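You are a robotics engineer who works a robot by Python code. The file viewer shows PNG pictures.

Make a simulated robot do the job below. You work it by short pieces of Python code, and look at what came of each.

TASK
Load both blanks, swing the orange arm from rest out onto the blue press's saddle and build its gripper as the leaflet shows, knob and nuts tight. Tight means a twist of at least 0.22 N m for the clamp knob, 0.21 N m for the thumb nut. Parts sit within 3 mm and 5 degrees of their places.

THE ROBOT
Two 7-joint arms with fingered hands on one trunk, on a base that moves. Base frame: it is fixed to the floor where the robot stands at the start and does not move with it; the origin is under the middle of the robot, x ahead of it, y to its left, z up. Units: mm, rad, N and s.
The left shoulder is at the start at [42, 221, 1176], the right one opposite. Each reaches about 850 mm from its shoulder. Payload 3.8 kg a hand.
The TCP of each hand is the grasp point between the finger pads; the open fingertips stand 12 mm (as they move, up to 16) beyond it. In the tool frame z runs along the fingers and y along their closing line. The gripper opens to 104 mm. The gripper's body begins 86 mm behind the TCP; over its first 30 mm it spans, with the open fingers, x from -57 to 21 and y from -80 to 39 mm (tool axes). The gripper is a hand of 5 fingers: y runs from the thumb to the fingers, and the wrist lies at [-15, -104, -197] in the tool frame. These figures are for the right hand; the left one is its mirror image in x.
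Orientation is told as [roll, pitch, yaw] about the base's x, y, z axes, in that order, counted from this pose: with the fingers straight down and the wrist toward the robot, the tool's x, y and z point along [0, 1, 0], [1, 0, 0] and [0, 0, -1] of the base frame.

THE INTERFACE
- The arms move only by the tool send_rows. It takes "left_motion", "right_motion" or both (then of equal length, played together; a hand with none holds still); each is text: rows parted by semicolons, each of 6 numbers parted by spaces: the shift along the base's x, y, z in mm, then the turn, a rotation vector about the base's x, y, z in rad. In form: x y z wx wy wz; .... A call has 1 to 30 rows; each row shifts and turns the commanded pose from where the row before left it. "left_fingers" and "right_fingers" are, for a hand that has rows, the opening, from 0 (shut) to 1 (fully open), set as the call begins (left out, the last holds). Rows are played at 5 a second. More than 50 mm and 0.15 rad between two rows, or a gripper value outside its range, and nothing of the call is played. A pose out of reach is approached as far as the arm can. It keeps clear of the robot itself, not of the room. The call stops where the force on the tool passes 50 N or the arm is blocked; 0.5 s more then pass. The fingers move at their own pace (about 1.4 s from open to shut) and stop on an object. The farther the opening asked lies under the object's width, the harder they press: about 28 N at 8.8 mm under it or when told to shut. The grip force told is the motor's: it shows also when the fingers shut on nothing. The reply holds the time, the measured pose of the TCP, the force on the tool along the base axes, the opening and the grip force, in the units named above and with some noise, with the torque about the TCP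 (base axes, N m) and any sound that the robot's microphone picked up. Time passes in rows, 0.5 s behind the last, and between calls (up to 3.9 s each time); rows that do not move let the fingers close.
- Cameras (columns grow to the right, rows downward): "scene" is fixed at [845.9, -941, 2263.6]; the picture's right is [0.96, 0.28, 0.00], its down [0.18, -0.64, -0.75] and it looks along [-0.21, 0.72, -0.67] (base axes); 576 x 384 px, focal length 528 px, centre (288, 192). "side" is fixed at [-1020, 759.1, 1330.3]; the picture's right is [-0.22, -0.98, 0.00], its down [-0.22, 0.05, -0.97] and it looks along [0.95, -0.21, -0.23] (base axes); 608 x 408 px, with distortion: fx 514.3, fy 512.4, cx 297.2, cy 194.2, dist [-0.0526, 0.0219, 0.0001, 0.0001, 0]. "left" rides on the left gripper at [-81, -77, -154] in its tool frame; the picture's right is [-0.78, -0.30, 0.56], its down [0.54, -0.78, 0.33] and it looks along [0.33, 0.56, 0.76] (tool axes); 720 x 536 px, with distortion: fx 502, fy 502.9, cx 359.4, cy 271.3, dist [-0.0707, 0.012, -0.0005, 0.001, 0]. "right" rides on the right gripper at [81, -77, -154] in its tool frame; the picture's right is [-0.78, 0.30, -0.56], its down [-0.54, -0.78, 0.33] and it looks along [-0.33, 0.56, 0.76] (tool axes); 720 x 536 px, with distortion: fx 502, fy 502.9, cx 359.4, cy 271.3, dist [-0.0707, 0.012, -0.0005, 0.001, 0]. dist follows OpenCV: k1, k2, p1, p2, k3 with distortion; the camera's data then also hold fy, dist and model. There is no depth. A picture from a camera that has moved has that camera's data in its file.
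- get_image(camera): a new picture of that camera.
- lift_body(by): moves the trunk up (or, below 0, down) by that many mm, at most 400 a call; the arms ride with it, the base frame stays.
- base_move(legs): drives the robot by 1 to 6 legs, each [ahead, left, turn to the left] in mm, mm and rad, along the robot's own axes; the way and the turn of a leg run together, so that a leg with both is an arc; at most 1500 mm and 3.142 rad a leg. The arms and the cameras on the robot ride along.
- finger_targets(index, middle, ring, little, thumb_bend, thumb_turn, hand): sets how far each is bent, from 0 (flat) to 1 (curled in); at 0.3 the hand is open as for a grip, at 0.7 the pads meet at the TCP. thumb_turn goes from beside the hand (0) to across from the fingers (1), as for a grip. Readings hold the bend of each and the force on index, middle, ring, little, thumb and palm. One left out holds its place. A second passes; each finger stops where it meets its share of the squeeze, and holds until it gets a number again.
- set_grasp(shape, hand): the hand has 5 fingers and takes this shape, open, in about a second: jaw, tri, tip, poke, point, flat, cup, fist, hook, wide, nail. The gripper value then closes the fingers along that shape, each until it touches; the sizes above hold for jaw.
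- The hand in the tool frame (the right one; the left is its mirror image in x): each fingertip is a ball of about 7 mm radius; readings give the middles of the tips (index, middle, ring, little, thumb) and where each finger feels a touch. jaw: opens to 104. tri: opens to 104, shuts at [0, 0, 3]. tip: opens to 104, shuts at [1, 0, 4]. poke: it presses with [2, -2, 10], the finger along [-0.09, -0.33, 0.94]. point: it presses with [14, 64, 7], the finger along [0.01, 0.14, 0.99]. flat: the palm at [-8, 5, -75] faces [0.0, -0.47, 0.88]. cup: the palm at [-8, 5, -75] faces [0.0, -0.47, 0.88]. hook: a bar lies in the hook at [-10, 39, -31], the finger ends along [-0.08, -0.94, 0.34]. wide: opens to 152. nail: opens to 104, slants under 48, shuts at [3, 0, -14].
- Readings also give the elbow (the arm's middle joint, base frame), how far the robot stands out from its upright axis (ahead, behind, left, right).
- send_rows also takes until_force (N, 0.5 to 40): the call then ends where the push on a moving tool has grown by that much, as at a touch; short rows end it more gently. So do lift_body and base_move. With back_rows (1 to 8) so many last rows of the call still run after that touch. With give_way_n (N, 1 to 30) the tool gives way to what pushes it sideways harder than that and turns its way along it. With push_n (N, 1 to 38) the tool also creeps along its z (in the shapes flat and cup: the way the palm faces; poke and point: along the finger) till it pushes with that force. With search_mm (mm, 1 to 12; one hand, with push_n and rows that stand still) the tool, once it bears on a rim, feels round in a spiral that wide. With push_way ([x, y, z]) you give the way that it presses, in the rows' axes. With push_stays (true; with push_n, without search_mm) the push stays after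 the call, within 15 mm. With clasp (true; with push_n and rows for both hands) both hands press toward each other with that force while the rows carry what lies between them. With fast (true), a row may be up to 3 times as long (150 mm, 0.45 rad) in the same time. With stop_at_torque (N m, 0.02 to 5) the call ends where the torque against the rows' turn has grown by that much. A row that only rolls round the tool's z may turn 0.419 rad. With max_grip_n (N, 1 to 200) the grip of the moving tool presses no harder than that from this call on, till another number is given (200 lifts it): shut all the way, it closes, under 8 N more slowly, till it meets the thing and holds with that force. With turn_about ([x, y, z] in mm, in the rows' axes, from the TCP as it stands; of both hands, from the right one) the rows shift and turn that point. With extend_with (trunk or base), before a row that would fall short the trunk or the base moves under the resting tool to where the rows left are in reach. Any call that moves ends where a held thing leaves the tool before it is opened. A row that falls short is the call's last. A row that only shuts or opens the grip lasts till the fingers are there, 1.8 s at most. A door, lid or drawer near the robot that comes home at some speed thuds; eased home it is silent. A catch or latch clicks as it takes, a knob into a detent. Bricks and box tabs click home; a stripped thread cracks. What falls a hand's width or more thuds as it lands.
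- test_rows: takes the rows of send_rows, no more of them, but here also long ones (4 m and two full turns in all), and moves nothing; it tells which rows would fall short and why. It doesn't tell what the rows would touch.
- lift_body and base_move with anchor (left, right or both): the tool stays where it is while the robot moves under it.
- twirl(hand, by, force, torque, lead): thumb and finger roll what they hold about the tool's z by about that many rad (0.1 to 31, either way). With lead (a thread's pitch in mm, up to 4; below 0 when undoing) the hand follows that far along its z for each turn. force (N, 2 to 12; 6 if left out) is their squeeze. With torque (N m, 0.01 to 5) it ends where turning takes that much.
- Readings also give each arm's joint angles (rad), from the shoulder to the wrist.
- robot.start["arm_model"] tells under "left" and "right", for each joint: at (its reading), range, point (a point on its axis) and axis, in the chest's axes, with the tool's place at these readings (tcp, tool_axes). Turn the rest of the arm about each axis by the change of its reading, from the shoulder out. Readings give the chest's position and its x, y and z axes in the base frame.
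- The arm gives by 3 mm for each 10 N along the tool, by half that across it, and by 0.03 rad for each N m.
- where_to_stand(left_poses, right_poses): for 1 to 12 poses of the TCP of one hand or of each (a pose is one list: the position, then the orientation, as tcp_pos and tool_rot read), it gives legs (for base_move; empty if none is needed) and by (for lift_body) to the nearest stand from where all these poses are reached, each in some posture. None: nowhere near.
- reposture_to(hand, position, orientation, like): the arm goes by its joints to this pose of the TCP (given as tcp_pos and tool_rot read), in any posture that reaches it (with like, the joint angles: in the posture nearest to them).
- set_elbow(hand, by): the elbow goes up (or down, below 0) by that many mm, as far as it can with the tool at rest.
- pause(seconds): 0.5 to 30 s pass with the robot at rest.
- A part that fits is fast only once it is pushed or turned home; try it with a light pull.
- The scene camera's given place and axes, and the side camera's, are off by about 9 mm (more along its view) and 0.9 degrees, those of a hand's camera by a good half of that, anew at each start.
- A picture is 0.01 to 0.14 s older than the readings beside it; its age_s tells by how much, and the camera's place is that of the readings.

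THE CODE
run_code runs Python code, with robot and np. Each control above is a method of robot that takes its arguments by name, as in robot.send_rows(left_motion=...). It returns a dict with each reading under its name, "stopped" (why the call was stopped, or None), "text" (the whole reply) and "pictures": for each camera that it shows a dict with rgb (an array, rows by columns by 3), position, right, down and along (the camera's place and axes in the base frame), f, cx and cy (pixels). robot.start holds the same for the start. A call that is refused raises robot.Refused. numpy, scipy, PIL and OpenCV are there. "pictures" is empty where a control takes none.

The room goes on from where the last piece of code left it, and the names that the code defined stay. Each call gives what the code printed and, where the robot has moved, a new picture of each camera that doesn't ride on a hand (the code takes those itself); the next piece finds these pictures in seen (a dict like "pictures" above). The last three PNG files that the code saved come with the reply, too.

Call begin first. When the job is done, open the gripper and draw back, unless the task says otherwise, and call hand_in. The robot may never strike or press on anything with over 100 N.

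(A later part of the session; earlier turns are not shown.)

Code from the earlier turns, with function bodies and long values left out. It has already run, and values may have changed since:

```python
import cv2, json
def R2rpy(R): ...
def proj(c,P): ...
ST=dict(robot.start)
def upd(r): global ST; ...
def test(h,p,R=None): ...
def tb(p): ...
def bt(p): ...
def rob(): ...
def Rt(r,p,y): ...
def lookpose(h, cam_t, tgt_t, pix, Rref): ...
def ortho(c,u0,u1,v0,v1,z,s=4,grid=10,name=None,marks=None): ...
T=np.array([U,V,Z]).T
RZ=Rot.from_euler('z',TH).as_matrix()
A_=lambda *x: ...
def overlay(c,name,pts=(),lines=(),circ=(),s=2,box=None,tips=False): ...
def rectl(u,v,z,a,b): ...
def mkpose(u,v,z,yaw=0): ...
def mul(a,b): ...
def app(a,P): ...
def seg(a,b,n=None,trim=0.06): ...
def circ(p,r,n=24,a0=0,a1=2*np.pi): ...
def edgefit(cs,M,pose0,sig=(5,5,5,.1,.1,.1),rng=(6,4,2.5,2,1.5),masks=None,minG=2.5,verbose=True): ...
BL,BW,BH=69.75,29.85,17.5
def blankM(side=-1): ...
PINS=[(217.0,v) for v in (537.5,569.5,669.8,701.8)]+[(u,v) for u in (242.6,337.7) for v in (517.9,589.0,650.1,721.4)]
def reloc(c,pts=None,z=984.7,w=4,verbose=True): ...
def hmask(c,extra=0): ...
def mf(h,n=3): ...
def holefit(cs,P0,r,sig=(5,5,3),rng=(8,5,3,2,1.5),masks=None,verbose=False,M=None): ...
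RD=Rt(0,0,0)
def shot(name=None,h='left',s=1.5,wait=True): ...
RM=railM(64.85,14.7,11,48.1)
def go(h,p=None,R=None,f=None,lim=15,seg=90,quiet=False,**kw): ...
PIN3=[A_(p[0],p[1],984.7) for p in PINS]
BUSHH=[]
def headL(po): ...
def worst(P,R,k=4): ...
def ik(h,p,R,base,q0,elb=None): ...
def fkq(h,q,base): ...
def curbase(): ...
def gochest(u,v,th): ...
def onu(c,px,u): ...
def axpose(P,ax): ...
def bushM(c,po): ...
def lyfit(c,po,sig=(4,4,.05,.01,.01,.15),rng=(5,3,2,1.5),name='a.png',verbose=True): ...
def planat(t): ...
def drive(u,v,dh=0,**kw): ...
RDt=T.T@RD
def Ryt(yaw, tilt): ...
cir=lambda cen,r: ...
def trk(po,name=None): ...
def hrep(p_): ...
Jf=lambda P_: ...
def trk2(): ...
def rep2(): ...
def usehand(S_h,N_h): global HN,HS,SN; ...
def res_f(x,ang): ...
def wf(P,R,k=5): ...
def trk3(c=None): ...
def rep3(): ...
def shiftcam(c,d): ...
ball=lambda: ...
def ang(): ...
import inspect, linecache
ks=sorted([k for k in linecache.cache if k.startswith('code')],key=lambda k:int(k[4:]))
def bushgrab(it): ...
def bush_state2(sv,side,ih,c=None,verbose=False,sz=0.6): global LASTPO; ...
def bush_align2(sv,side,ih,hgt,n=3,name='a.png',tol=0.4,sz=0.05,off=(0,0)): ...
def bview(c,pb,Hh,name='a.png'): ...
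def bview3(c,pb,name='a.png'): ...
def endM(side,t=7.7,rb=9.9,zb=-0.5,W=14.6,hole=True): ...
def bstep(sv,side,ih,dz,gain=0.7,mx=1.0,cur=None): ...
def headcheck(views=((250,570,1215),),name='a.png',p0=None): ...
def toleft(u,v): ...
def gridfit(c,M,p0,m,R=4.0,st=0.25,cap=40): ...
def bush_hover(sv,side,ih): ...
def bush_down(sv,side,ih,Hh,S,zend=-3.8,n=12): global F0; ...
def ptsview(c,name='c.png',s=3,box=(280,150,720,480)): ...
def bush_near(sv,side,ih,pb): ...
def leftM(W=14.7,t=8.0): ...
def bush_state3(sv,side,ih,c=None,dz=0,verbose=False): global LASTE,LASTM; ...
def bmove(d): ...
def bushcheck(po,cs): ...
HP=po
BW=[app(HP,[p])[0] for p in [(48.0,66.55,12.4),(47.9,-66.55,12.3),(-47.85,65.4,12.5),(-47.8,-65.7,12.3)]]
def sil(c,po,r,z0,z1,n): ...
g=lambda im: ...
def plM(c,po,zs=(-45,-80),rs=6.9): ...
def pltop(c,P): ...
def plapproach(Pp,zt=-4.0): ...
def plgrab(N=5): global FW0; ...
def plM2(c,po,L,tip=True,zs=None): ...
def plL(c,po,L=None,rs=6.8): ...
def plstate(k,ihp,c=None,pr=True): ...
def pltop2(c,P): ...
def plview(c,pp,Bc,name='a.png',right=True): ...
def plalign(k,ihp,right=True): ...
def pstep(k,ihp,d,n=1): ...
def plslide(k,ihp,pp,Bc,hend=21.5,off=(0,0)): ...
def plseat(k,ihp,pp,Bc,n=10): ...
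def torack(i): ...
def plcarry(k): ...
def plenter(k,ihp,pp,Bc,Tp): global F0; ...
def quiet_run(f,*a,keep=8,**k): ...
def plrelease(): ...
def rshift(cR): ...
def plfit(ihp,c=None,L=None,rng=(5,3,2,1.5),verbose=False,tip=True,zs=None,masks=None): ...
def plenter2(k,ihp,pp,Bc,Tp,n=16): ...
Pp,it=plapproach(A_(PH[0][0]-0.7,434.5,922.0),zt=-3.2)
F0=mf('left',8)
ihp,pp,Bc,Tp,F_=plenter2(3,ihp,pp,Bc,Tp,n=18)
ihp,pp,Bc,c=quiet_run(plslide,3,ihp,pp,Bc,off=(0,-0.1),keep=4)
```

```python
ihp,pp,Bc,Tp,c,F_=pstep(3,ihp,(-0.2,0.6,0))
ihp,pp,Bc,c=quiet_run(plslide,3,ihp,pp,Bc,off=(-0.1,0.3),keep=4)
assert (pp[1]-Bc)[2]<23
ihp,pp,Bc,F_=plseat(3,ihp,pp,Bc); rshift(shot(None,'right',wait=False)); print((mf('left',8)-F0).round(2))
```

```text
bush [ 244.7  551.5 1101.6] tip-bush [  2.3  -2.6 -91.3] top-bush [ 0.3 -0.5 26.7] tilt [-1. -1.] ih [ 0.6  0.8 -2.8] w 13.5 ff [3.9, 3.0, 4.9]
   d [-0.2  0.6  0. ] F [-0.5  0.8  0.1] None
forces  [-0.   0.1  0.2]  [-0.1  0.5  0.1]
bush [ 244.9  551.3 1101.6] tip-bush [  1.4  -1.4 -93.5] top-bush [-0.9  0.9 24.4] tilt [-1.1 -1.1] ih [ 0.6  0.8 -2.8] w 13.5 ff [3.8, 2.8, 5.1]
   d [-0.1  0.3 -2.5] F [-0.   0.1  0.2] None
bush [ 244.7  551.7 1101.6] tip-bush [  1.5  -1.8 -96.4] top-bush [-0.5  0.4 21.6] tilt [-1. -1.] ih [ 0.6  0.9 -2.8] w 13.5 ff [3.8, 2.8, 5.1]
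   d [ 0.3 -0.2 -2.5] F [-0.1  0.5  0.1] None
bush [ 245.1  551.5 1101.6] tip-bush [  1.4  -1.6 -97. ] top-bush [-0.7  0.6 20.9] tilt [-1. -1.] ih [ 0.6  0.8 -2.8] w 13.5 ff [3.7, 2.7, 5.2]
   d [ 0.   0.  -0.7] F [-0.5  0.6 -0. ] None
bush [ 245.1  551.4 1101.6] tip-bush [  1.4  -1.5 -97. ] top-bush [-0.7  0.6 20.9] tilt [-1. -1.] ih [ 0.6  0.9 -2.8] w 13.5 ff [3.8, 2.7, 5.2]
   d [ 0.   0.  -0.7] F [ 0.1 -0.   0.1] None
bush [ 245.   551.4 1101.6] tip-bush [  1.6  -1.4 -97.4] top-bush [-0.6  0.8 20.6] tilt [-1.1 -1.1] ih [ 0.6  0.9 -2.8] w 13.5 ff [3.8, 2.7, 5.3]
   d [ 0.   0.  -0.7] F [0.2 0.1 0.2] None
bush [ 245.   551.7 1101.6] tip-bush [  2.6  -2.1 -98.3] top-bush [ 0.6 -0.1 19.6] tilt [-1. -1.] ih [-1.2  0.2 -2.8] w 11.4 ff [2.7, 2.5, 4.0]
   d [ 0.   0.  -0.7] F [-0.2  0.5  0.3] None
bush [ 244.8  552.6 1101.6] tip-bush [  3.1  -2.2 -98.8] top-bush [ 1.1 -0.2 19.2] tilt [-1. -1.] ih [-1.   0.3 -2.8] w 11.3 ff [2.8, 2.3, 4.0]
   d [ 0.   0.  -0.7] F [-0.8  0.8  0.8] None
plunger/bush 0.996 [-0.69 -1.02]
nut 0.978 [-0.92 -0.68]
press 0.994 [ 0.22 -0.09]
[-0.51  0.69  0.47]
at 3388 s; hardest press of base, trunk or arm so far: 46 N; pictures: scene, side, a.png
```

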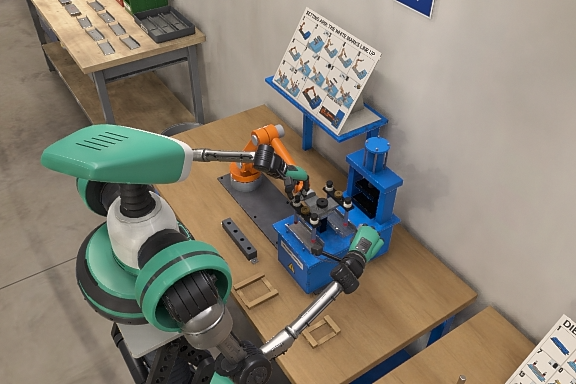

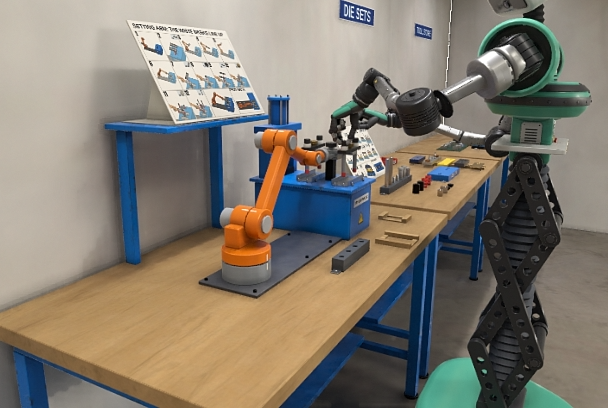

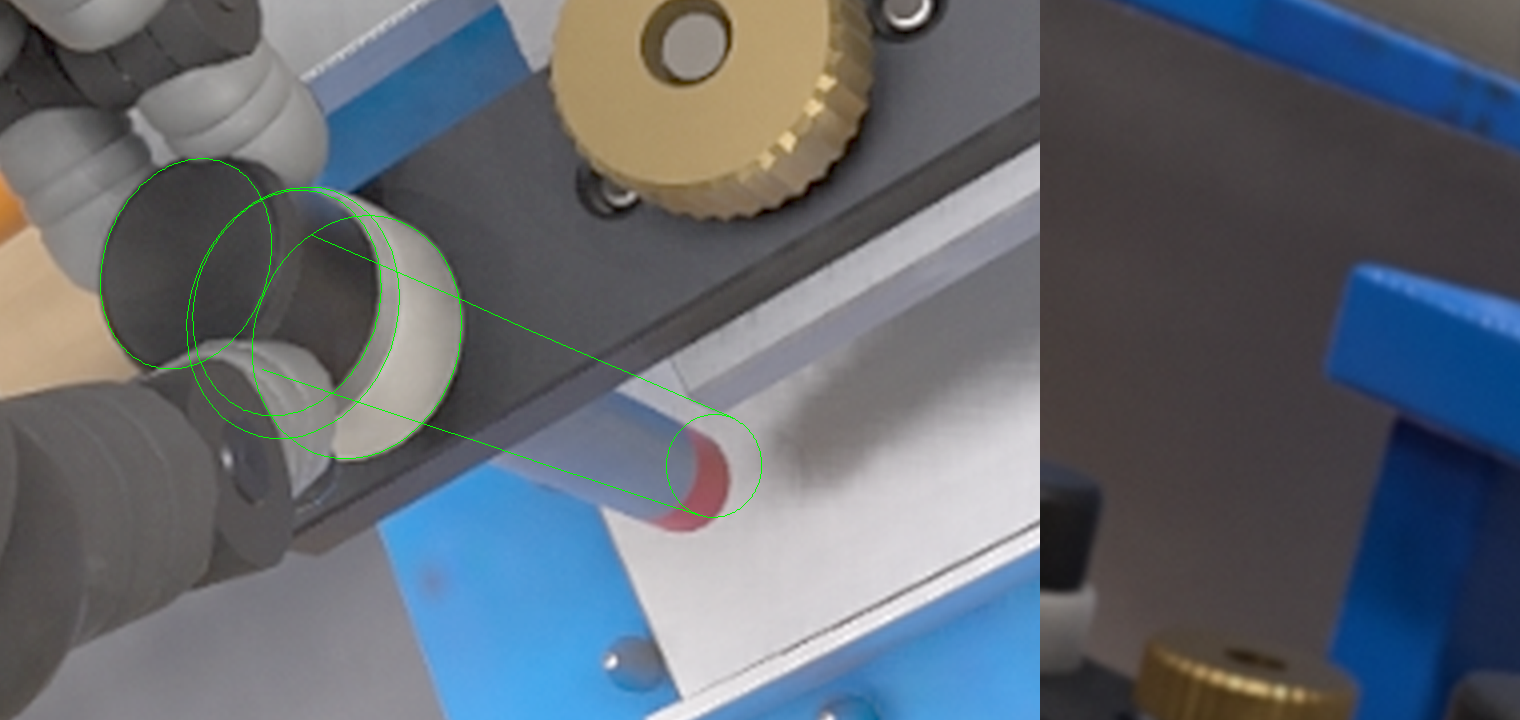

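```python
ihp,pp,Bc,Tp,c,F_=pstep(3,ihp,(-0.45,0.5,-0.3))
for i in range(5):
    if F_[2]>0.85 or (pp[1]-Bc)[2]<16.8 or np.linalg.norm(F_)>1.4: break
    ihp,pp,Bc,Tp,c,F_=pstep(3,ihp,(*np.clip(F_[:2]*0.3,-.3,.3),-0.6))
plrelease(); cR=shot(None,'right'); rshift(cR)
def headmask(c,po,held=True):
    m=hmask(c,4); t=np.linspace(0,2*np.pi,33)
    def cyl(p,rz):
        hull=np.vstack([proj(c,bt(app(po,np.c_[p[0]+r*np.cos(t),p[1]+r*np.sin(t),0*t+z]))) for r,z in rz]); cv2.fillConvexPoly(m,cv2.convexHull(hull.astype(np.int32)),0)
    for p in ((0,66.2),(0,-66.2)): cyl(p,((15.5,0),(15.5,18)))
    for p in BUSHH: cyl(p,((14,0),(14,13),(12.5,30)))
    cyl((0,0),((20,-8),(20,15)))
    return m
po,cs=headcheck(((200,560,1235),(310,560,1215),(250,580,1215)))
```

```text
bush [ 244.6  551.7 1101.6] tip-bush [   2.9   -2.4 -100. ] top-bush [ 0.8 -0.2 18. ] tilt [-1.1 -1. ] ih [-1.1 -0.2 -2.8] w 10.6 ff [2.5, 1.9, 3.6]
   d [-0.4  0.5 -0.3] F [-0.4  0.   0.3] None
bush [ 244.5  551.4 1101.6] tip-bush [   2.5   -2.4 -100.9] top-bush [ 0.3 -0.2 17. ] tilt [-1.1 -1.1] ih [-1.1 -0.3 -2.8] w 10.6 ff [2.5, 1.8, 3.5]
   d [-0.1  0.  -0.6] F [0.  0.1 0.4] None
bush [ 244.8  551.1 1101.6] tip-bush [   2.3   -2.1 -101.9] top-bush [ 0.1  0.1 16. ] tilt [-1.1 -1.1] ih [-1.1 -0.3 -2.8] w 10.6 ff [2.5, 1.7, 3.6]
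   d [ 0.   0.  -0.6] F [-0.2  0.2  0. ] None
left p [ 243.2  551.7 1115.6] F [-0.  -0.4 -0.6] M [0.02 0.01 0.  ] w 33.5 g 0.0 ff [0.0, 0.1, 0.1, 0.0, 0.0, 0.0] stop None
left p [ 243.4  550.7 1199.3] F [-0.3  0.1  0.1] M [0.02 0.02 0.01] w 33.7 g 0.1 ff [0.0, 0.0, 0.0, 0.0, 0.1, 0.0] stop None
plunger/bush 0.996 [-0.69 -1.04]
nut 0.979 [-0.83 -0.71]
press 0.992 [ 0.29 -0.1 ]
fit pos [ 291.19  619.47 1087.7 ] rpy(deg) [ 0.43 -0.37  0.68] n 593 / 1656 med 0.28
head [ 291.2  619.5 1087.7] pitch -0.4 W [ 151.  1068.8] [ 0.43 -0.37  0.68]
at 3403 s; hardest press of base, trunk or arm so far: 46 N; pictures: scene, side, a.png
```

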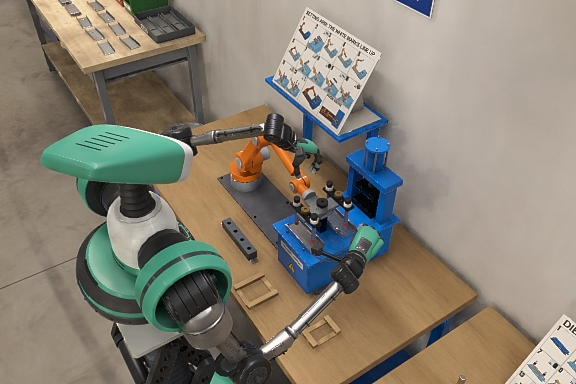

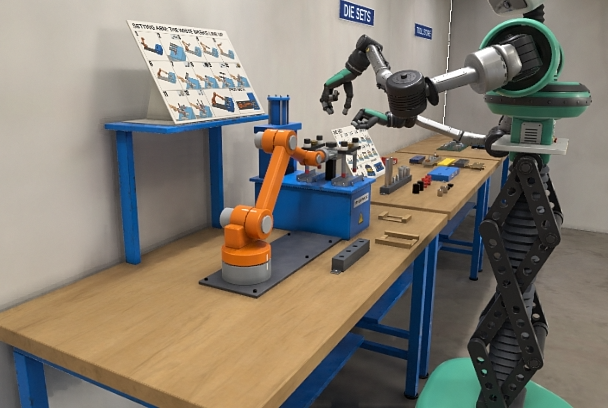

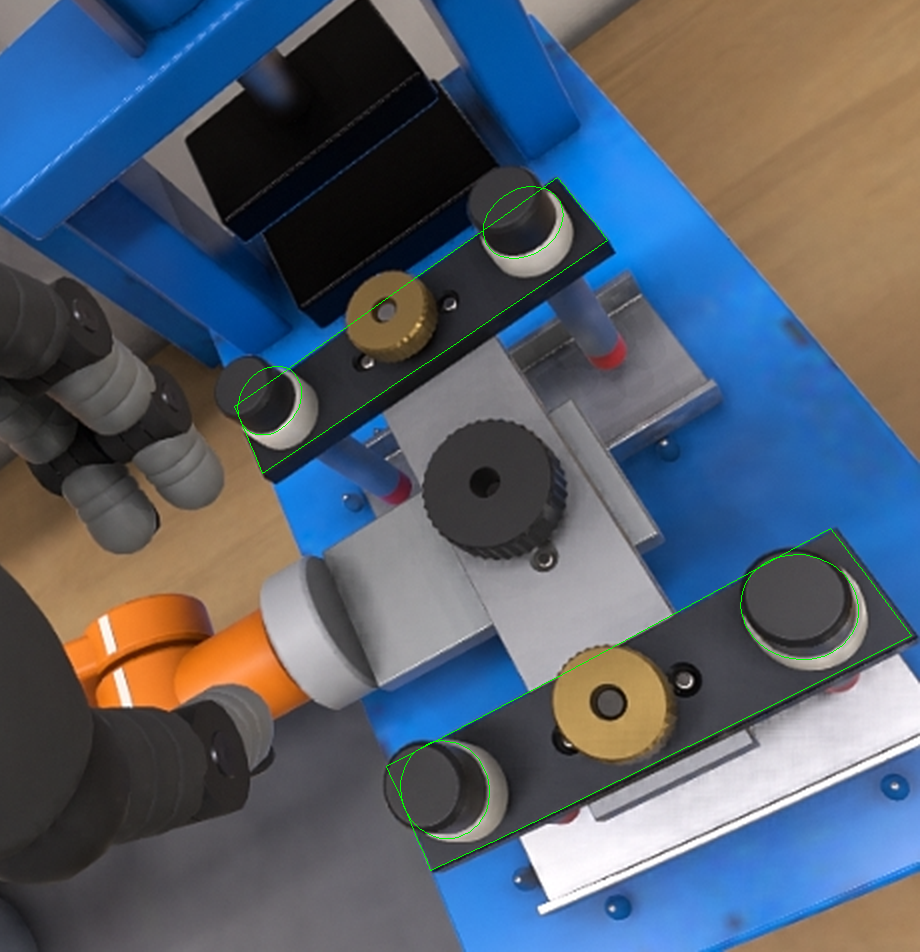

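```python
go('right',(600,520,1200),None,step=20,quiet=True); b=rob()[0]; go('right',(b[0]+350,b[1]+335,1250),RD,step=25,quiet=True)
print(np.round(PINS,2),np.mean(PINS,0))
b_=curbase(); q=np.array(ST['left_joint angles'])
VP=[]
for cam,tgt,pix,yaw in (((292,620,1390),(292,620,1089),(540,300),0.45),((330,560,1390),(292,620,1089),(540,280),0.2),((250,640,1400),(292,620,1089),(540,300),0.6),((290,520,1380),(292,620,1089),(540,280),0.3)):
    p,R=lookpose('left',cam,tgt,pix,Rt(0,0,yaw)); q1=ik('left',tb(p),T.T@R,b_,q); P,R_=fkq('left',q1,b_)
    print(cam,tb(p).round(),R2rpy(RZ.T@R),worst(P,R_,2),test('left',p,R).split('\n')[0][:90]); VP.append((p,R))
```

```text
[[217.  537.5]
 [217.  569.5]
 [217.  669.8]
 [217.  701.8]
 [242.6 517.9]
 [242.6 589. ]
 [242.6 650.1]
 [242.6 721.4]
 [337.7 517.9]
 [337.7 589. ]
 [337.7 650.1]
 [337.7 721.4]] [265.767 619.617]
(292, 620, 1390) [ 227.  601. 1212.] [-0.087  0.391  0.433] [(104, 'idx-head'), (106, 'k1-shelf')] every row is in reach
(330, 560, 1390) [ 239.  585. 1225.] [0.018 0.206 0.223] [(124, 'idx-head'), (131, 'c1-head')] every row is in reach
(250, 640, 1400) [ 212.  600. 1218.] [-0.177  0.516  0.534] [(102, 'k1-shelf'), (105, 'idx-head')] every row is in reach
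(290, 520, 1380) [ 222.  565. 1208.] [-0.155  0.103  0.231] [(111, 'idx-head'), (115, 'c1-head')] every row is in reach
at 3409 s; hardest press of base, trunk or arm so far: 46 N; pictures: scene, side
```

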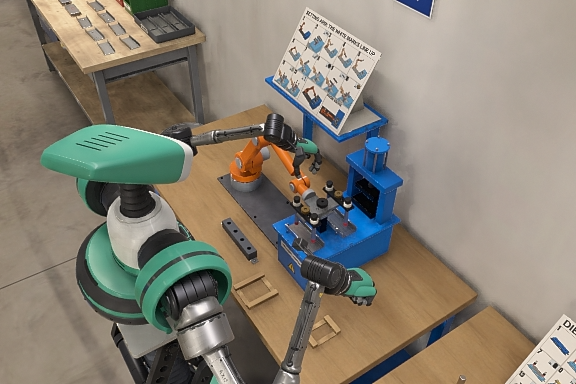

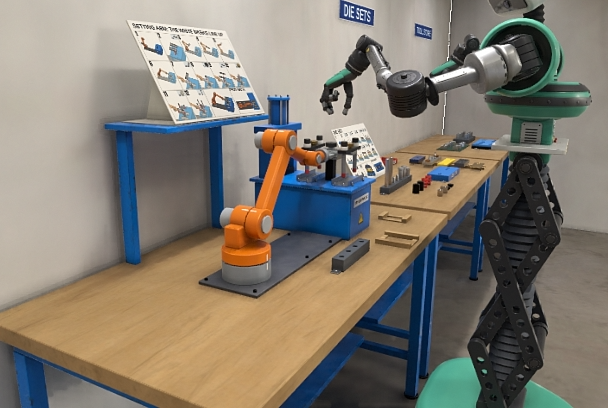

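```python
FV=[]
for p,R in VP:
    go('left',tb(p),R,step=20,quiet=True); FV.append(shot())
FVr=[reloc(dict(x)) for x in FV]
overlay(FVr[0],'a.png',s=3,box=(330,60,720,536),pts=PIN3,lines=headL(HP)); overlay(FVr[3],'b.png',s=3,box=(330,60,720,536),pts=PIN3,lines=headL(HP));
```

```text
reloc 6 [-0.95   0.15  -1.415 -0.    -0.    -0.002] [ 0.3  2.   0.3 -0.4 -1.2  1.5 -1.3 -2.4  0.  -0.1  0.2  0.1]
reloc 8 [-0.778 -0.65   0.401 -0.    -0.     0.003] [-2.5 -0.2  0.  -0.2  0.6 -0.4  0.1  0.1 -0.2  0.6  0.3 -0.   0.3 -0.1 -1.9  0.3]
reloc 6 [-0.497 -1.414 -1.475 -0.     0.     0.002] [ 0.  -0.4  0.  -0.3 -0.3  1.5  0.1 -0.2  1.1  1.4 -0.2 -0.1]
reloc 7 [-0.51   0.01  -0.318  0.    -0.     0.   ] [-0.1 -0.1  0.   0.1  0.  -0.1 -0.2  0.2 -0.  -0.   0.1 -0.   0.2  0. ]
at 3418 s; hardest press of base, trunk or arm so far: 46 N; pictures: scene, side, a.png, b.png
```

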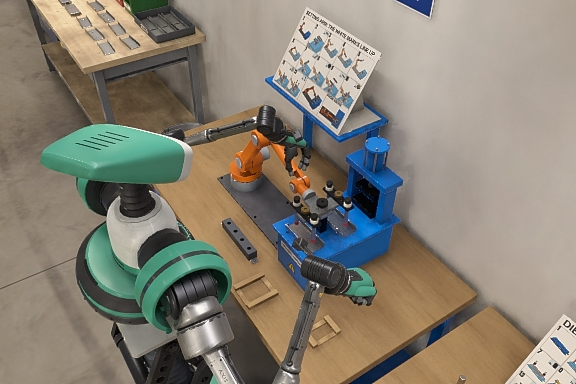

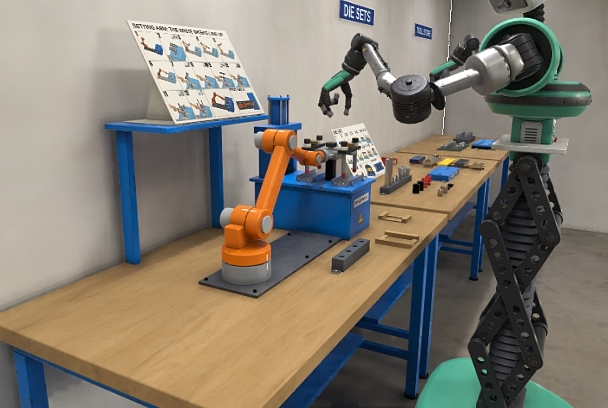

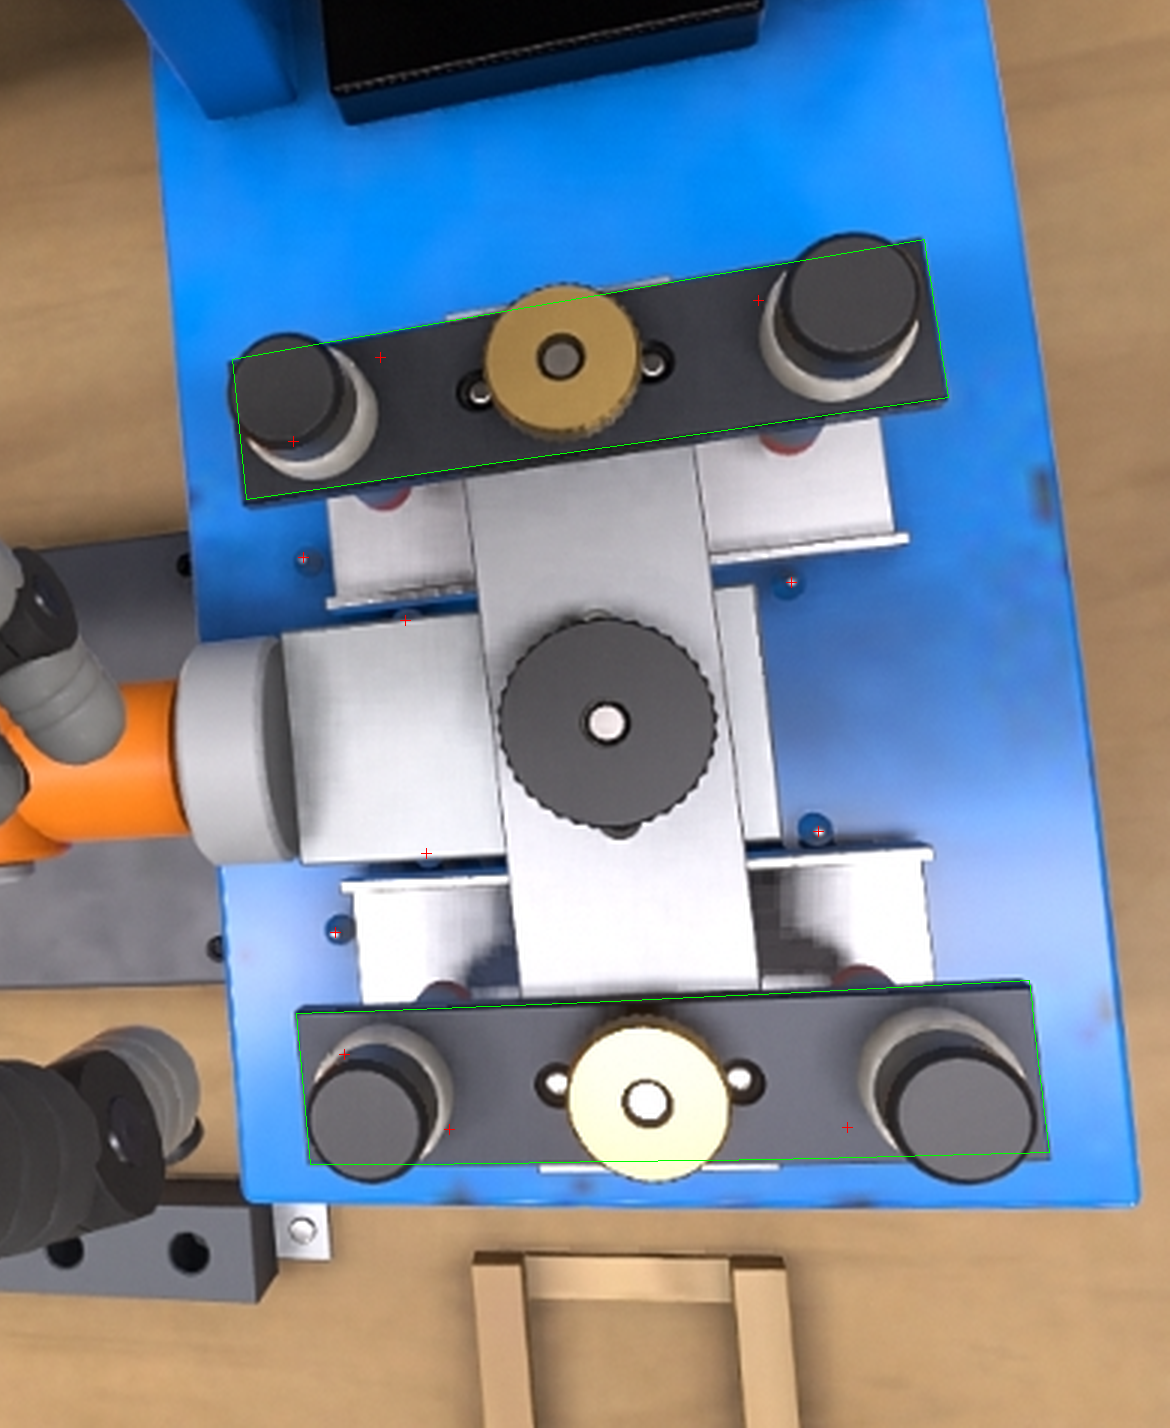

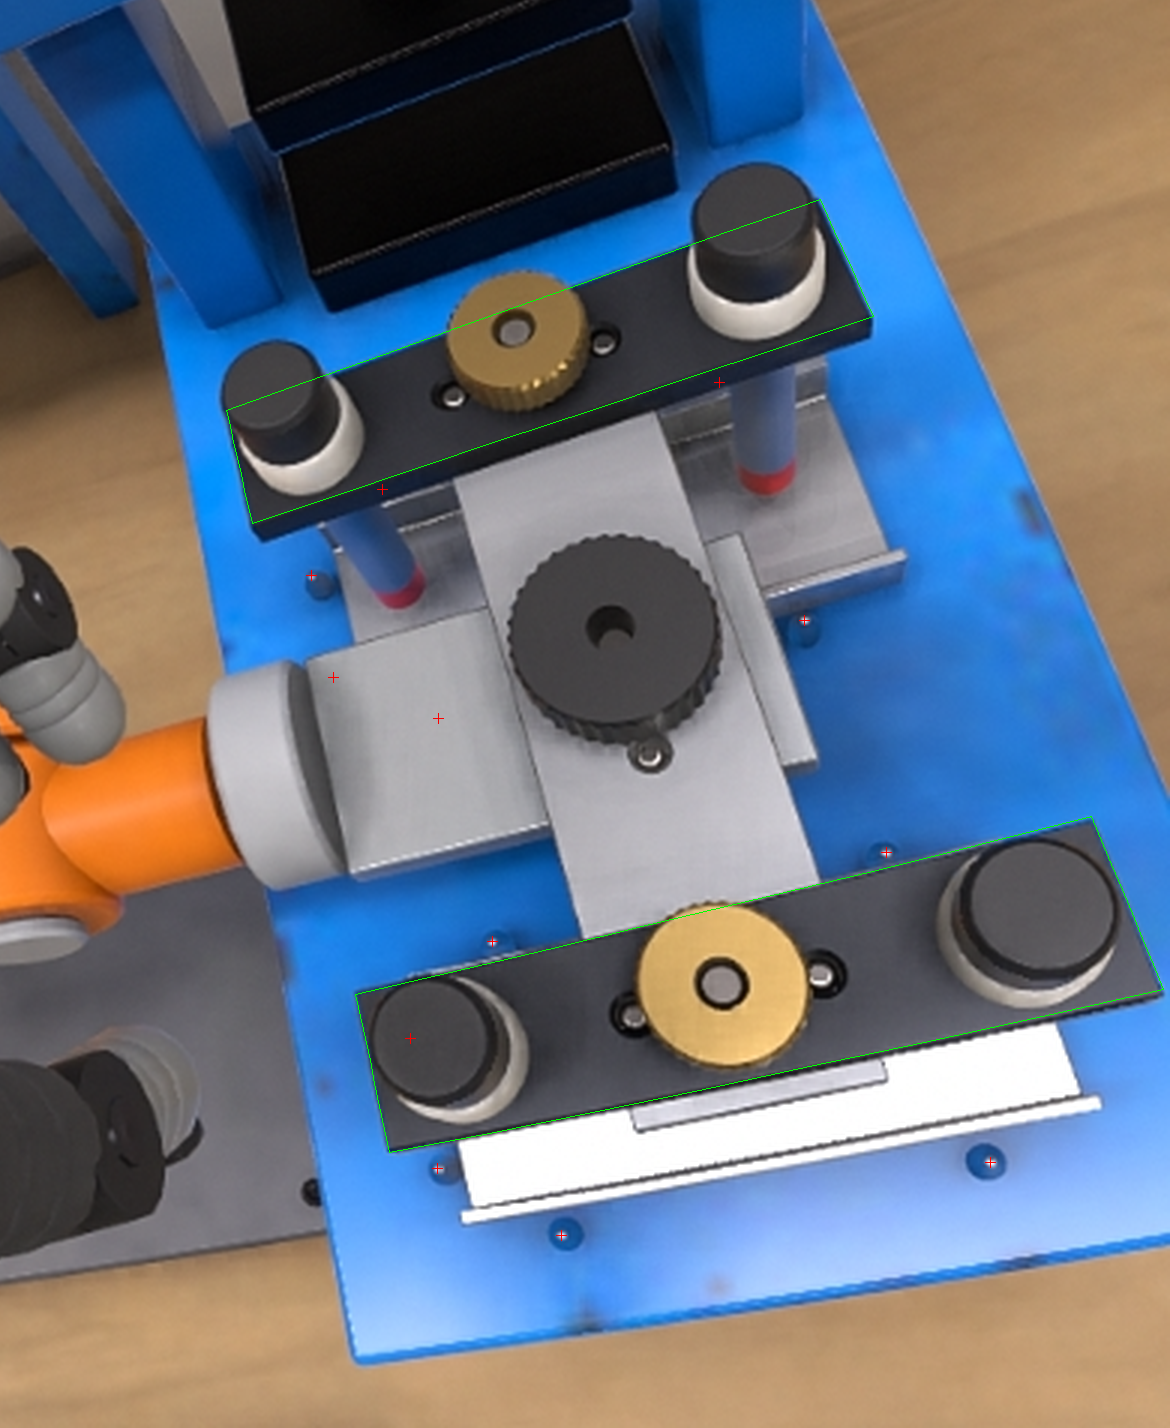

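```python
def visible(c,P):
    C=tb(c['position']); 
    for z,rects in ((1089,[(225,359,536,570),(225,359,669,703)]),(1081,[(225,359,536,570),(225,359,669,703),(263,321,530,710)]),(1070,[(150,332,592,648)]),(1100,[(228,260,538,568),(324,357,538,568),(226,259,669,699),(323,355,671,701)]),(1118,[(228,260,538,568),(324,357,538,568),(226,259,669,699),(323,355,671,701)])):
        q=P+(C-P)*(z-P[2])/(C[2]-P[2])
        if any(a<q[0]<b and c_<q[1]<d for a,b,c_,d in rects): return False
    x,y=proj(c,bt(P))[0]; return 8<x<712 and 8<y<528 and hmask(c,4)[int(y),int(x)]>0
def reloc2(c):
    pts=[p for p,P in zip(PINS,PIN3) if visible(c,P)]; return reloc(dict(c),pts)
FVr=[reloc2(x) for x in FV]+cs
def partsreport(V):
    out={}
    ms=[headmask(c_,HP,False) for c_ in V]
    for sv in (1,-1):
        pr=edgefit(V,RM,mul(HP,mkpose(0,66.2*sv,0)),sig=(3,3,3,.01,.02,.03),rng=(4,3,2,1.5),masks=ms); out[sv]=pr
    for k in range(4):
        M=circ((0,0,0),9.6,32); P=holefit(V,BW[k]+A_(0,0,16),9.6,sig=(3,3,3),rng=(3,2,1.5)); out['p%d'%k]=P; print('plunger top',k,P.round(1))
    return out
PR=partsreport(FVr)
for sv in (1,-1): print(sv,app(PR[sv],[(-48,0,0),(48,0,0)]).round(1).tolist())
```

```text
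reloc 1 [-0.934  0.091  0.108  0.     0.     0.   ] [0.1 0. ]
reloc 5 [-0.89  -0.585  0.261 -0.001  0.     0.003] [-0.1 -0.1  0.4 -0.4 -0.4  0.5  0.1 -0.   0.1 -0. ]
reloc 1 [-0.455 -1.827 -0.02   0.     0.     0.   ] [ 0.  -0.1]
reloc 4 [-0.488  0.    -0.336 -0.    -0.     0.   ] [-0.1 -0.1  0.   0.1 -0.  -0.   0.1 -0. ]
fit pos [ 290.3   685.06 1089.07] rpy(deg) [-0.36 -0.58  1.01] n 735 / 1932 med 0.27
fit pos [ 292.89  552.74 1089.89] rpy(deg) [-1.31 -0.77  0.35] n 772 / 1932 med 0.28
plunger top 0 [ 337.4  684.8 1119.4]
plunger top 1 [ 340.1  552.6 1117.8]
plunger top 2 [ 241.5  684.  1117.1]
plunger top 3 [ 244.9  552.1 1118. ]
1 [[242.3, 684.2, 1088.6], [338.3, 685.9, 1089.6]]
-1 [[244.9, 552.4, 1089.2], [340.9, 553.0, 1090.5]]
at 3418 s; hardest press of base, trunk or arm so far: 46 N; pictures: none, as the robot has not moved
```

```python
V=FVr
def linefit(V,a,b,axis,z=None,masks=None,rng=(5,3,2,1.5)):
    M=seg(a,b,40); sig=[1e-3]*3+[1e-5]*3; sig[axis]=3
    if z: sig[2]=z
    po=edgefit(V,M,(np.eye(3),np.zeros(3)),sig=sig,rng=rng,masks=masks,verbose=False); return round(a[axis]+po[1][axis],2),round(a[2]+po[1][2],2)
for c_ in V[:4]:
    print('press L',linefit([c_],(183.5,500,974.5),(183.5,570,974.5),0),linefit([c_],(183.5,680,974.5),(183.5,780,974.5),0),'R',linefit([c_],(402,520,974.5),(402,780,974.5),0),'front',linefit([c_],(190,496,974.5),(395,496,974.5),1))
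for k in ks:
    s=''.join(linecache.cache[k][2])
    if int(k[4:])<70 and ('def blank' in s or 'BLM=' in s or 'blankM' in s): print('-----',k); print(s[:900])
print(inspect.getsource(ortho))
```

```text
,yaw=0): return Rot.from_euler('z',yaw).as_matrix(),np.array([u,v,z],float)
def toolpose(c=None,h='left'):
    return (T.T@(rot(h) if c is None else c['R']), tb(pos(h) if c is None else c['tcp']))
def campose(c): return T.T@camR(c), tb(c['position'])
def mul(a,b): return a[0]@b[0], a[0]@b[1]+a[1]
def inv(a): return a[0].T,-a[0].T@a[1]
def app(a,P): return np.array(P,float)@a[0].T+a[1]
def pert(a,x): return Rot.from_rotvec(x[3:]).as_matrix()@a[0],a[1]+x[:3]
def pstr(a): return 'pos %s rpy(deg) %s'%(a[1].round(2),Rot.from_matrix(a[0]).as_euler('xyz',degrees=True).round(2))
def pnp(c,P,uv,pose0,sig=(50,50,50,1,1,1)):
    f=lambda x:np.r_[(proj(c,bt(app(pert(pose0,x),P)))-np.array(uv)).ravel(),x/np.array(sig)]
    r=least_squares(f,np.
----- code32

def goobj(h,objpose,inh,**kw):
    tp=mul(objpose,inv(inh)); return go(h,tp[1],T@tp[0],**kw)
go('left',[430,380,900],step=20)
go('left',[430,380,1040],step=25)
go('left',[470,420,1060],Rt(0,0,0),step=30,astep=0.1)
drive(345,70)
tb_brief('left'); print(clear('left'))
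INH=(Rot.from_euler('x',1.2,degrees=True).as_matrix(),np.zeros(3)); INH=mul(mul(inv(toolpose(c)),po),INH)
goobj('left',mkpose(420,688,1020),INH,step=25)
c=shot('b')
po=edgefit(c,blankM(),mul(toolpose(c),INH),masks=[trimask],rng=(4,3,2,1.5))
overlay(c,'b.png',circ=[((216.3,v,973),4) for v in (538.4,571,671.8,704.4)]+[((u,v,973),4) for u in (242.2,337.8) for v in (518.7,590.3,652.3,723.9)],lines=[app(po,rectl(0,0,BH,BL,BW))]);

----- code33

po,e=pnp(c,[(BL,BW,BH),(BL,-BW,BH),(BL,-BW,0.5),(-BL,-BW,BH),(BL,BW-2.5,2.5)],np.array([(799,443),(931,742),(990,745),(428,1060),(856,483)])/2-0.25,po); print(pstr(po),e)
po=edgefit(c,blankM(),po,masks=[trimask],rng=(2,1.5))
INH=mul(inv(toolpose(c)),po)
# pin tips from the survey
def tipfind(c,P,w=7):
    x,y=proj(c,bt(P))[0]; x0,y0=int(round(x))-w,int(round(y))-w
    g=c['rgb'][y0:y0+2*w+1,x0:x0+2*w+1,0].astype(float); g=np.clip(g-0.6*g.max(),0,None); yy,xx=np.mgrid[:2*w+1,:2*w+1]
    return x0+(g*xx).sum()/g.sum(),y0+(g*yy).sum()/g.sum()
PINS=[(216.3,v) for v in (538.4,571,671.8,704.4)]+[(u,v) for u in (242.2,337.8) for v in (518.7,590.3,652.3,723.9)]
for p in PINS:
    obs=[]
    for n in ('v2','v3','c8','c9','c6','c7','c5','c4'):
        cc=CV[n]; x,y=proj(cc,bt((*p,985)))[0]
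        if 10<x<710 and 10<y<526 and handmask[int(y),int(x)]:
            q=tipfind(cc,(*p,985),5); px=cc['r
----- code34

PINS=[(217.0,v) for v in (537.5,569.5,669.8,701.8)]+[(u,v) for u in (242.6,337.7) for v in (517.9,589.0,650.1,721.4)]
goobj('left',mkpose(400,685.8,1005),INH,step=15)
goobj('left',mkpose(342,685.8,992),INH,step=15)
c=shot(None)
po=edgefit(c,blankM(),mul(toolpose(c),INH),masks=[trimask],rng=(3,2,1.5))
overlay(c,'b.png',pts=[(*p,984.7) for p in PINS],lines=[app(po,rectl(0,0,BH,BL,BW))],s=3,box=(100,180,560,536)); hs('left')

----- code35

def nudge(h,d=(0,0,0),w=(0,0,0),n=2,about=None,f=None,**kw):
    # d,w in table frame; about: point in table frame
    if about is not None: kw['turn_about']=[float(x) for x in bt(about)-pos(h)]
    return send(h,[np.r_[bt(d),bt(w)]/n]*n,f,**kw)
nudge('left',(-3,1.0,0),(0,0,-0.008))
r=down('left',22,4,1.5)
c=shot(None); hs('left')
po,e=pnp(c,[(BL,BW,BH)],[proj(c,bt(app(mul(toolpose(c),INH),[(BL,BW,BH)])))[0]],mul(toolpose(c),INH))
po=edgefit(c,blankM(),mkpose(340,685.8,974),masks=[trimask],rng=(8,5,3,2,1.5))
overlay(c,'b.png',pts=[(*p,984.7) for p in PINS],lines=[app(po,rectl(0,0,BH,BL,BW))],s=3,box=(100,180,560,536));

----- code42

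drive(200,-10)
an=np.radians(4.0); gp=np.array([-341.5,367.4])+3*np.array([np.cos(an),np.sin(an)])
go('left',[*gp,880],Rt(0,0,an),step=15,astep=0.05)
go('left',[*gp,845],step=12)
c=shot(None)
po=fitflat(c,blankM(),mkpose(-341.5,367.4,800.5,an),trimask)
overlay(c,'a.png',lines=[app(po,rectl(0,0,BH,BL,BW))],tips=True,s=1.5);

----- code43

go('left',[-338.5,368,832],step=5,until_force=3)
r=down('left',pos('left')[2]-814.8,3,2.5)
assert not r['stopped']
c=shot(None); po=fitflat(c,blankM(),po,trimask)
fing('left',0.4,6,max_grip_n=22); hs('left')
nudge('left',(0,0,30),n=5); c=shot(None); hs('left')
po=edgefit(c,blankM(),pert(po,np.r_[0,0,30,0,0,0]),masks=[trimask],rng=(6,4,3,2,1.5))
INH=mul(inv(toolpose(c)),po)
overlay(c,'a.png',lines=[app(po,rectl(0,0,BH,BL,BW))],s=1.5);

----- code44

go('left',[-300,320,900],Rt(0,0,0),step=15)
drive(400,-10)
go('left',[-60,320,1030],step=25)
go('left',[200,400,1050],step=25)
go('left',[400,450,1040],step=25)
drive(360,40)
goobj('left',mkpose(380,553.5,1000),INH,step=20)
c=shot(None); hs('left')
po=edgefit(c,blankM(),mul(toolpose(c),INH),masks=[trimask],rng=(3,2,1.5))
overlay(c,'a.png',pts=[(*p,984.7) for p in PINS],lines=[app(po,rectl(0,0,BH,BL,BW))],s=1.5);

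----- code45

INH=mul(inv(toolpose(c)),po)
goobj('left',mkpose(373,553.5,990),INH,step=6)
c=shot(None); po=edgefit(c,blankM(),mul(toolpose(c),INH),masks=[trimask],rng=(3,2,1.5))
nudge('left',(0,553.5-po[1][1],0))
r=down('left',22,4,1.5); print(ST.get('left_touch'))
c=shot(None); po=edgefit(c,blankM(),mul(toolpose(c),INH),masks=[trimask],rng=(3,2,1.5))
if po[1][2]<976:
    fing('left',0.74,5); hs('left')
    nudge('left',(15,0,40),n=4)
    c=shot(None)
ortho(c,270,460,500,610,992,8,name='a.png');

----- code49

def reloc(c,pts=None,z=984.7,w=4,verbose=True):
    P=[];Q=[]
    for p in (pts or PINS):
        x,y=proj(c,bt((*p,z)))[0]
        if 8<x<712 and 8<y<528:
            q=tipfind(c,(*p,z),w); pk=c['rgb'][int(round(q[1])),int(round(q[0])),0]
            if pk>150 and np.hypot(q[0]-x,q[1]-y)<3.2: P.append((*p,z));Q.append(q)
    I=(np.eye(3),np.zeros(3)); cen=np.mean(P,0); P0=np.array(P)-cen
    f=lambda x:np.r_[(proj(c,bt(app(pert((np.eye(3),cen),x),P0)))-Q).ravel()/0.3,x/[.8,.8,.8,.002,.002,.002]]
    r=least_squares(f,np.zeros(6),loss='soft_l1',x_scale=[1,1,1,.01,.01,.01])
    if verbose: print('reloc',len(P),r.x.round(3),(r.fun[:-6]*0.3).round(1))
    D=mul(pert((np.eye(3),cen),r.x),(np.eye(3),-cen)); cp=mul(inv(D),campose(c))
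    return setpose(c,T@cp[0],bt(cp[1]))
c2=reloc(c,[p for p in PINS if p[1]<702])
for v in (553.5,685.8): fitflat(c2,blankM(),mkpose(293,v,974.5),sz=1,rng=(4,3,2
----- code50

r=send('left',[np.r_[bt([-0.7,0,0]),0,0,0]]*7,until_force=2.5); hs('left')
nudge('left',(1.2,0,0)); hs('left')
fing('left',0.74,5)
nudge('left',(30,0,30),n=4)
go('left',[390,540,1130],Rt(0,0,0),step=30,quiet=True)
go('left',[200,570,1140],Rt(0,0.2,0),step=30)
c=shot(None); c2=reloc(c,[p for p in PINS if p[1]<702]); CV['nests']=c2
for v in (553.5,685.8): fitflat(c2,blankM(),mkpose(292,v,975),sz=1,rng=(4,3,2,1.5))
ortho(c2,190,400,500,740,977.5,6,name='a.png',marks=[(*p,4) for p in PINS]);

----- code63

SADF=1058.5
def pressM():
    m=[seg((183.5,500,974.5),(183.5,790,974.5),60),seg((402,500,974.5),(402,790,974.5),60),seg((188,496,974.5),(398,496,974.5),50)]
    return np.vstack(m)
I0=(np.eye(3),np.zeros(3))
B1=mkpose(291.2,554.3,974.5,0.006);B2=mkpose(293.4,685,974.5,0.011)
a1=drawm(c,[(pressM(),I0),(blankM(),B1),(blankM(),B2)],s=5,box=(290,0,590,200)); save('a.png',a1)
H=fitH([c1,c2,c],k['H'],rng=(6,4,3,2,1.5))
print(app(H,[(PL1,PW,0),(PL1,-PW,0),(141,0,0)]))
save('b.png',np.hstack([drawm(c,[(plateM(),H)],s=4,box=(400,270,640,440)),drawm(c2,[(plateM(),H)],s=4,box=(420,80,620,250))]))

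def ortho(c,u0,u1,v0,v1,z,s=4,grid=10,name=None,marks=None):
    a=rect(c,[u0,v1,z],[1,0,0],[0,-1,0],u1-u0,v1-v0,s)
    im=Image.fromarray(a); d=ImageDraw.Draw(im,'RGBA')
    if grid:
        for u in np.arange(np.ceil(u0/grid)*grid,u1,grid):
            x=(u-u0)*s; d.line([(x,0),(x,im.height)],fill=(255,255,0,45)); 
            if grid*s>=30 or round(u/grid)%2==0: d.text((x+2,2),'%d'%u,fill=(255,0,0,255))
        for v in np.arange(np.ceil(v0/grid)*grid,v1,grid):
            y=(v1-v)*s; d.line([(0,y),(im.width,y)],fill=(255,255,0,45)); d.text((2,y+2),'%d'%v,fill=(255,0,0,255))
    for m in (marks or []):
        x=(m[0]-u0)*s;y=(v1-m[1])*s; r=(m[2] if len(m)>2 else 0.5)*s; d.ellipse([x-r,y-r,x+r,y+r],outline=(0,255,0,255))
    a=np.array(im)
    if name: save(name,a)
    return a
at 3418 s; hardest press of base, trunk or arm so far: 46 N; pictures: none, as the robot has not moved
```

```python
for c_ in V[:4]:
    print('press L',linefit([c_],(183.5,500,974.5),(183.5,570,974.5),0)[0],linefit([c_],(183.5,680,974.5),(183.5,780,974.5),0)[0],'R',linefit([c_],(402,520,974.5),(402,780,974.5),0)[0],'front',linefit([c_],(190,496,974.5),(395,496,974.5),1)[0])
print(BL,BW if np.isscalar(BW) else 'BW now holds bush places',BH)
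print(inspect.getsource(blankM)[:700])
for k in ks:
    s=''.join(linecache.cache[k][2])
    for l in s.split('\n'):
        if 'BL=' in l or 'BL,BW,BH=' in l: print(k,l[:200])
```

```text
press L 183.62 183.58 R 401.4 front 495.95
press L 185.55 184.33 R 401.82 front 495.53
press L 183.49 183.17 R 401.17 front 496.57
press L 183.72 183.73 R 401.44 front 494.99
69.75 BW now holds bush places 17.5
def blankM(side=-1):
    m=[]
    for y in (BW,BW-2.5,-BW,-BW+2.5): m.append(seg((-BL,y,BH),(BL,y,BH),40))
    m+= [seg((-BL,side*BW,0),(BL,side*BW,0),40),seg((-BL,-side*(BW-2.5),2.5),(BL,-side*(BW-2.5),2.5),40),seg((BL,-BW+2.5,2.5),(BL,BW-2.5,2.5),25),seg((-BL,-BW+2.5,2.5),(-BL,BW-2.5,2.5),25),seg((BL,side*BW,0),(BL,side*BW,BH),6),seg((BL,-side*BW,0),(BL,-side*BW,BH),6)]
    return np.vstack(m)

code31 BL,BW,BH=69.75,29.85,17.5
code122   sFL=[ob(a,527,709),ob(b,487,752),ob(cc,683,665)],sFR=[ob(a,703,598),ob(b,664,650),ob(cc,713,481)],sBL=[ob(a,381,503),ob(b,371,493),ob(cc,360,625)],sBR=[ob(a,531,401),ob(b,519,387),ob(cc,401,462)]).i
at 3418 s; hardest press of base, trunk or arm so far: 46 N; pictures: none, as the robot has not moved
```

```python
BUSHW=BW; BW=29.85
def occl(c):
    m=hmask(c,4)
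    for (a,b,c_,d,z0,z1) in ((225,359,536,570,1080,1090),(225,359,669,703,1080,1090),(263,321,530,710,1070,1082),(150,332,590,650,1045,1095),(270,315,586,657,974,1070)):
        P=np.array([(x,y,z) for x in (a,b) for y in (c_,d) for z in (z0,z1)],float); cv2.fillConvexPoly(m,cv2.convexHull(proj(c,bt(P)).astype(np.int32)),0)
    for b in BUSHW:
        for r,z0,z1 in ((9,995,1090),(14,1090,1120)):
            t=np.linspace(0,2*np.pi,17); P=np.vstack([np.c_[b[0]+r*np.cos(t),b[1]+r*np.sin(t),0*t+z] for z in (z0,z1)]); cv2.fillConvexPoly(m,cv2.convexHull(proj(c,bt(P)).astype(np.int32)),0)
    return m
ms=[occl(c_) for c_ in V]
BF=[edgefit(V,blankM(),mkpose(292,v,974.5),sig=(4,4,1,.005,.005,.03),rng=(5,3,2,1.5),masks=ms) for v in (553.5,685.8)]
overlay(V[3],'a.png',s=3,box=(380,130,720,500),lines=[app(p_,rectl(0,0,BH,BL,BW)) for p_ in BF]);
```

```text
fit pos [291.22 554.58 973.52] rpy(deg) [0.59 0.12 0.35] n 629 / 2114 med 0.34
fit pos [293.59 685.88 974.47] rpy(deg) [0.36 0.64 0.33] n 415 / 2114 med 0.26
at 3418 s; hardest press of base, trunk or arm so far: 46 N; pictures: a.png
```

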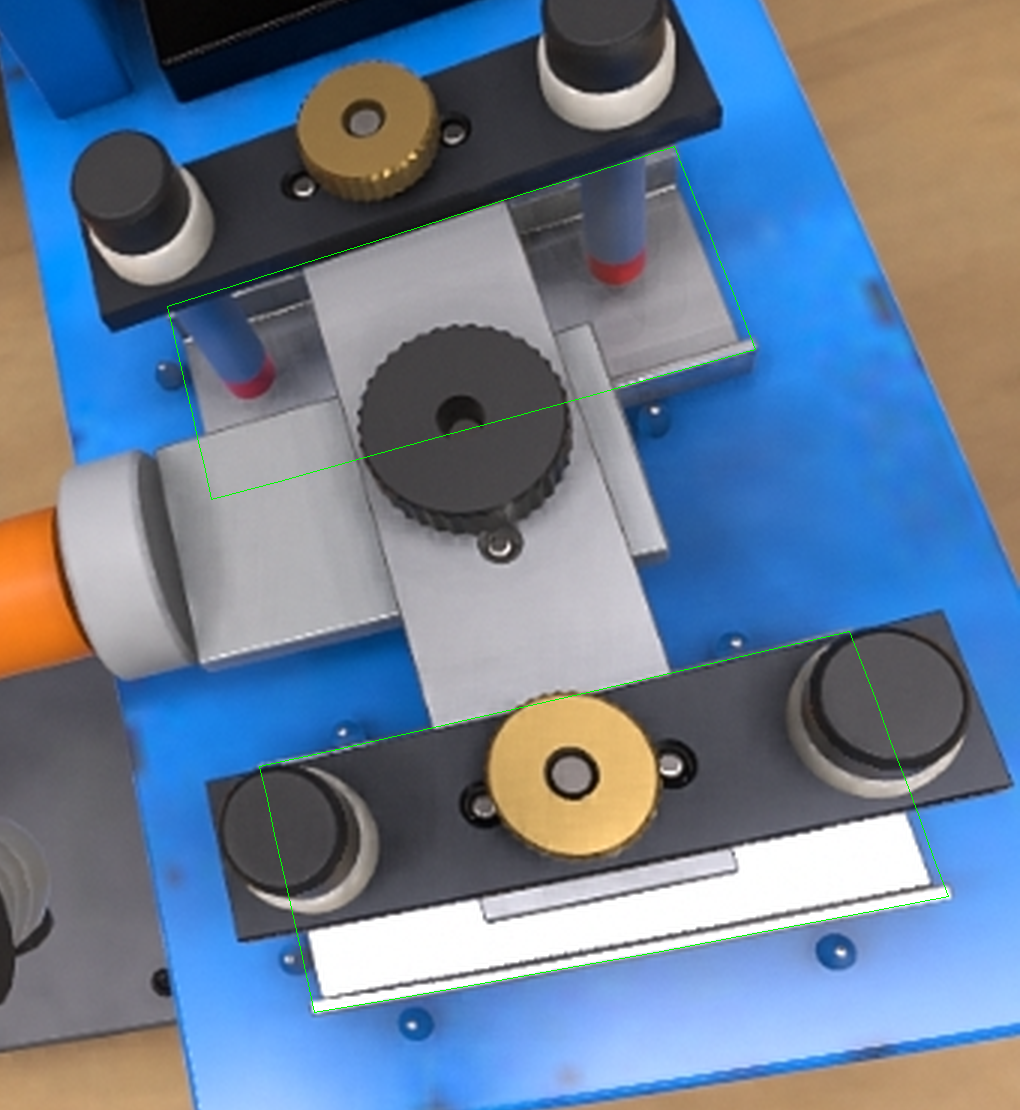

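```python
def shifts(c0,c1,feats):
    a=cv2.cvtColor(c0['rgb'],cv2.COLOR_RGB2GRAY).astype('f4'); b=cv2.cvtColor(c1['rgb'],cv2.COLOR_RGB2GRAY).astype('f4'); out=[]
    for nm,P,w_ in feats:
        x,y=proj(c0,bt(P))[0].astype(int); sl=(slice(max(y-w_,0),y+w_),slice(max(x-w_,0),x+w_)); w=np.eye(2,3,dtype='f4')
        try: cc,w=cv2.findTransformECC(a[sl],b[sl],w,cv2.MOTION_TRANSLATION); out.append('%s %s'%(nm,w[:,2].round(2)))
        except Exception as e: out.append(nm+' fail')
    print(' | '.join(out))
FE=[('knob',A_(291.6,619,1103),18),('farnut',A_(290.3,685,1105),22),('nearnut',A_(292.9,552.7,1105),22),('flange',A_(212,619,1095),22),('press',A_(330,800,990),30)]
c0=shot()
for i in range(4):
    upd(robot.pause(seconds=30)); shifts(c0,shot(wait=False),FE)
```

```text
knob [ 0.   -0.04] | farnut [-0.01 -0.  ] | nearnut [-0.03 -0.08] | flange [ 0.06 -0.03] | press [0.04 0.04]
knob [-0.03 -0.02] | farnut [ 0.01 -0.  ] | nearnut [-0.01 -0.07] | flange [ 0.07 -0.01] | press [0.02 0.08]
knob [ 0.   -0.06] | farnut [ 0.01 -0.02] | nearnut [ 0.   -0.07] | flange [ 0.07 -0.01] | press [0.03 0.03]
knob [-0.03 -0.05] | farnut [0.01 0.02] | nearnut [-0.01 -0.09] | flange [ 0.04 -0.01] | press [0.02 0.06]
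at 3539 s; hardest press of base, trunk or arm so far: 46 N; pictures: scene, side
```

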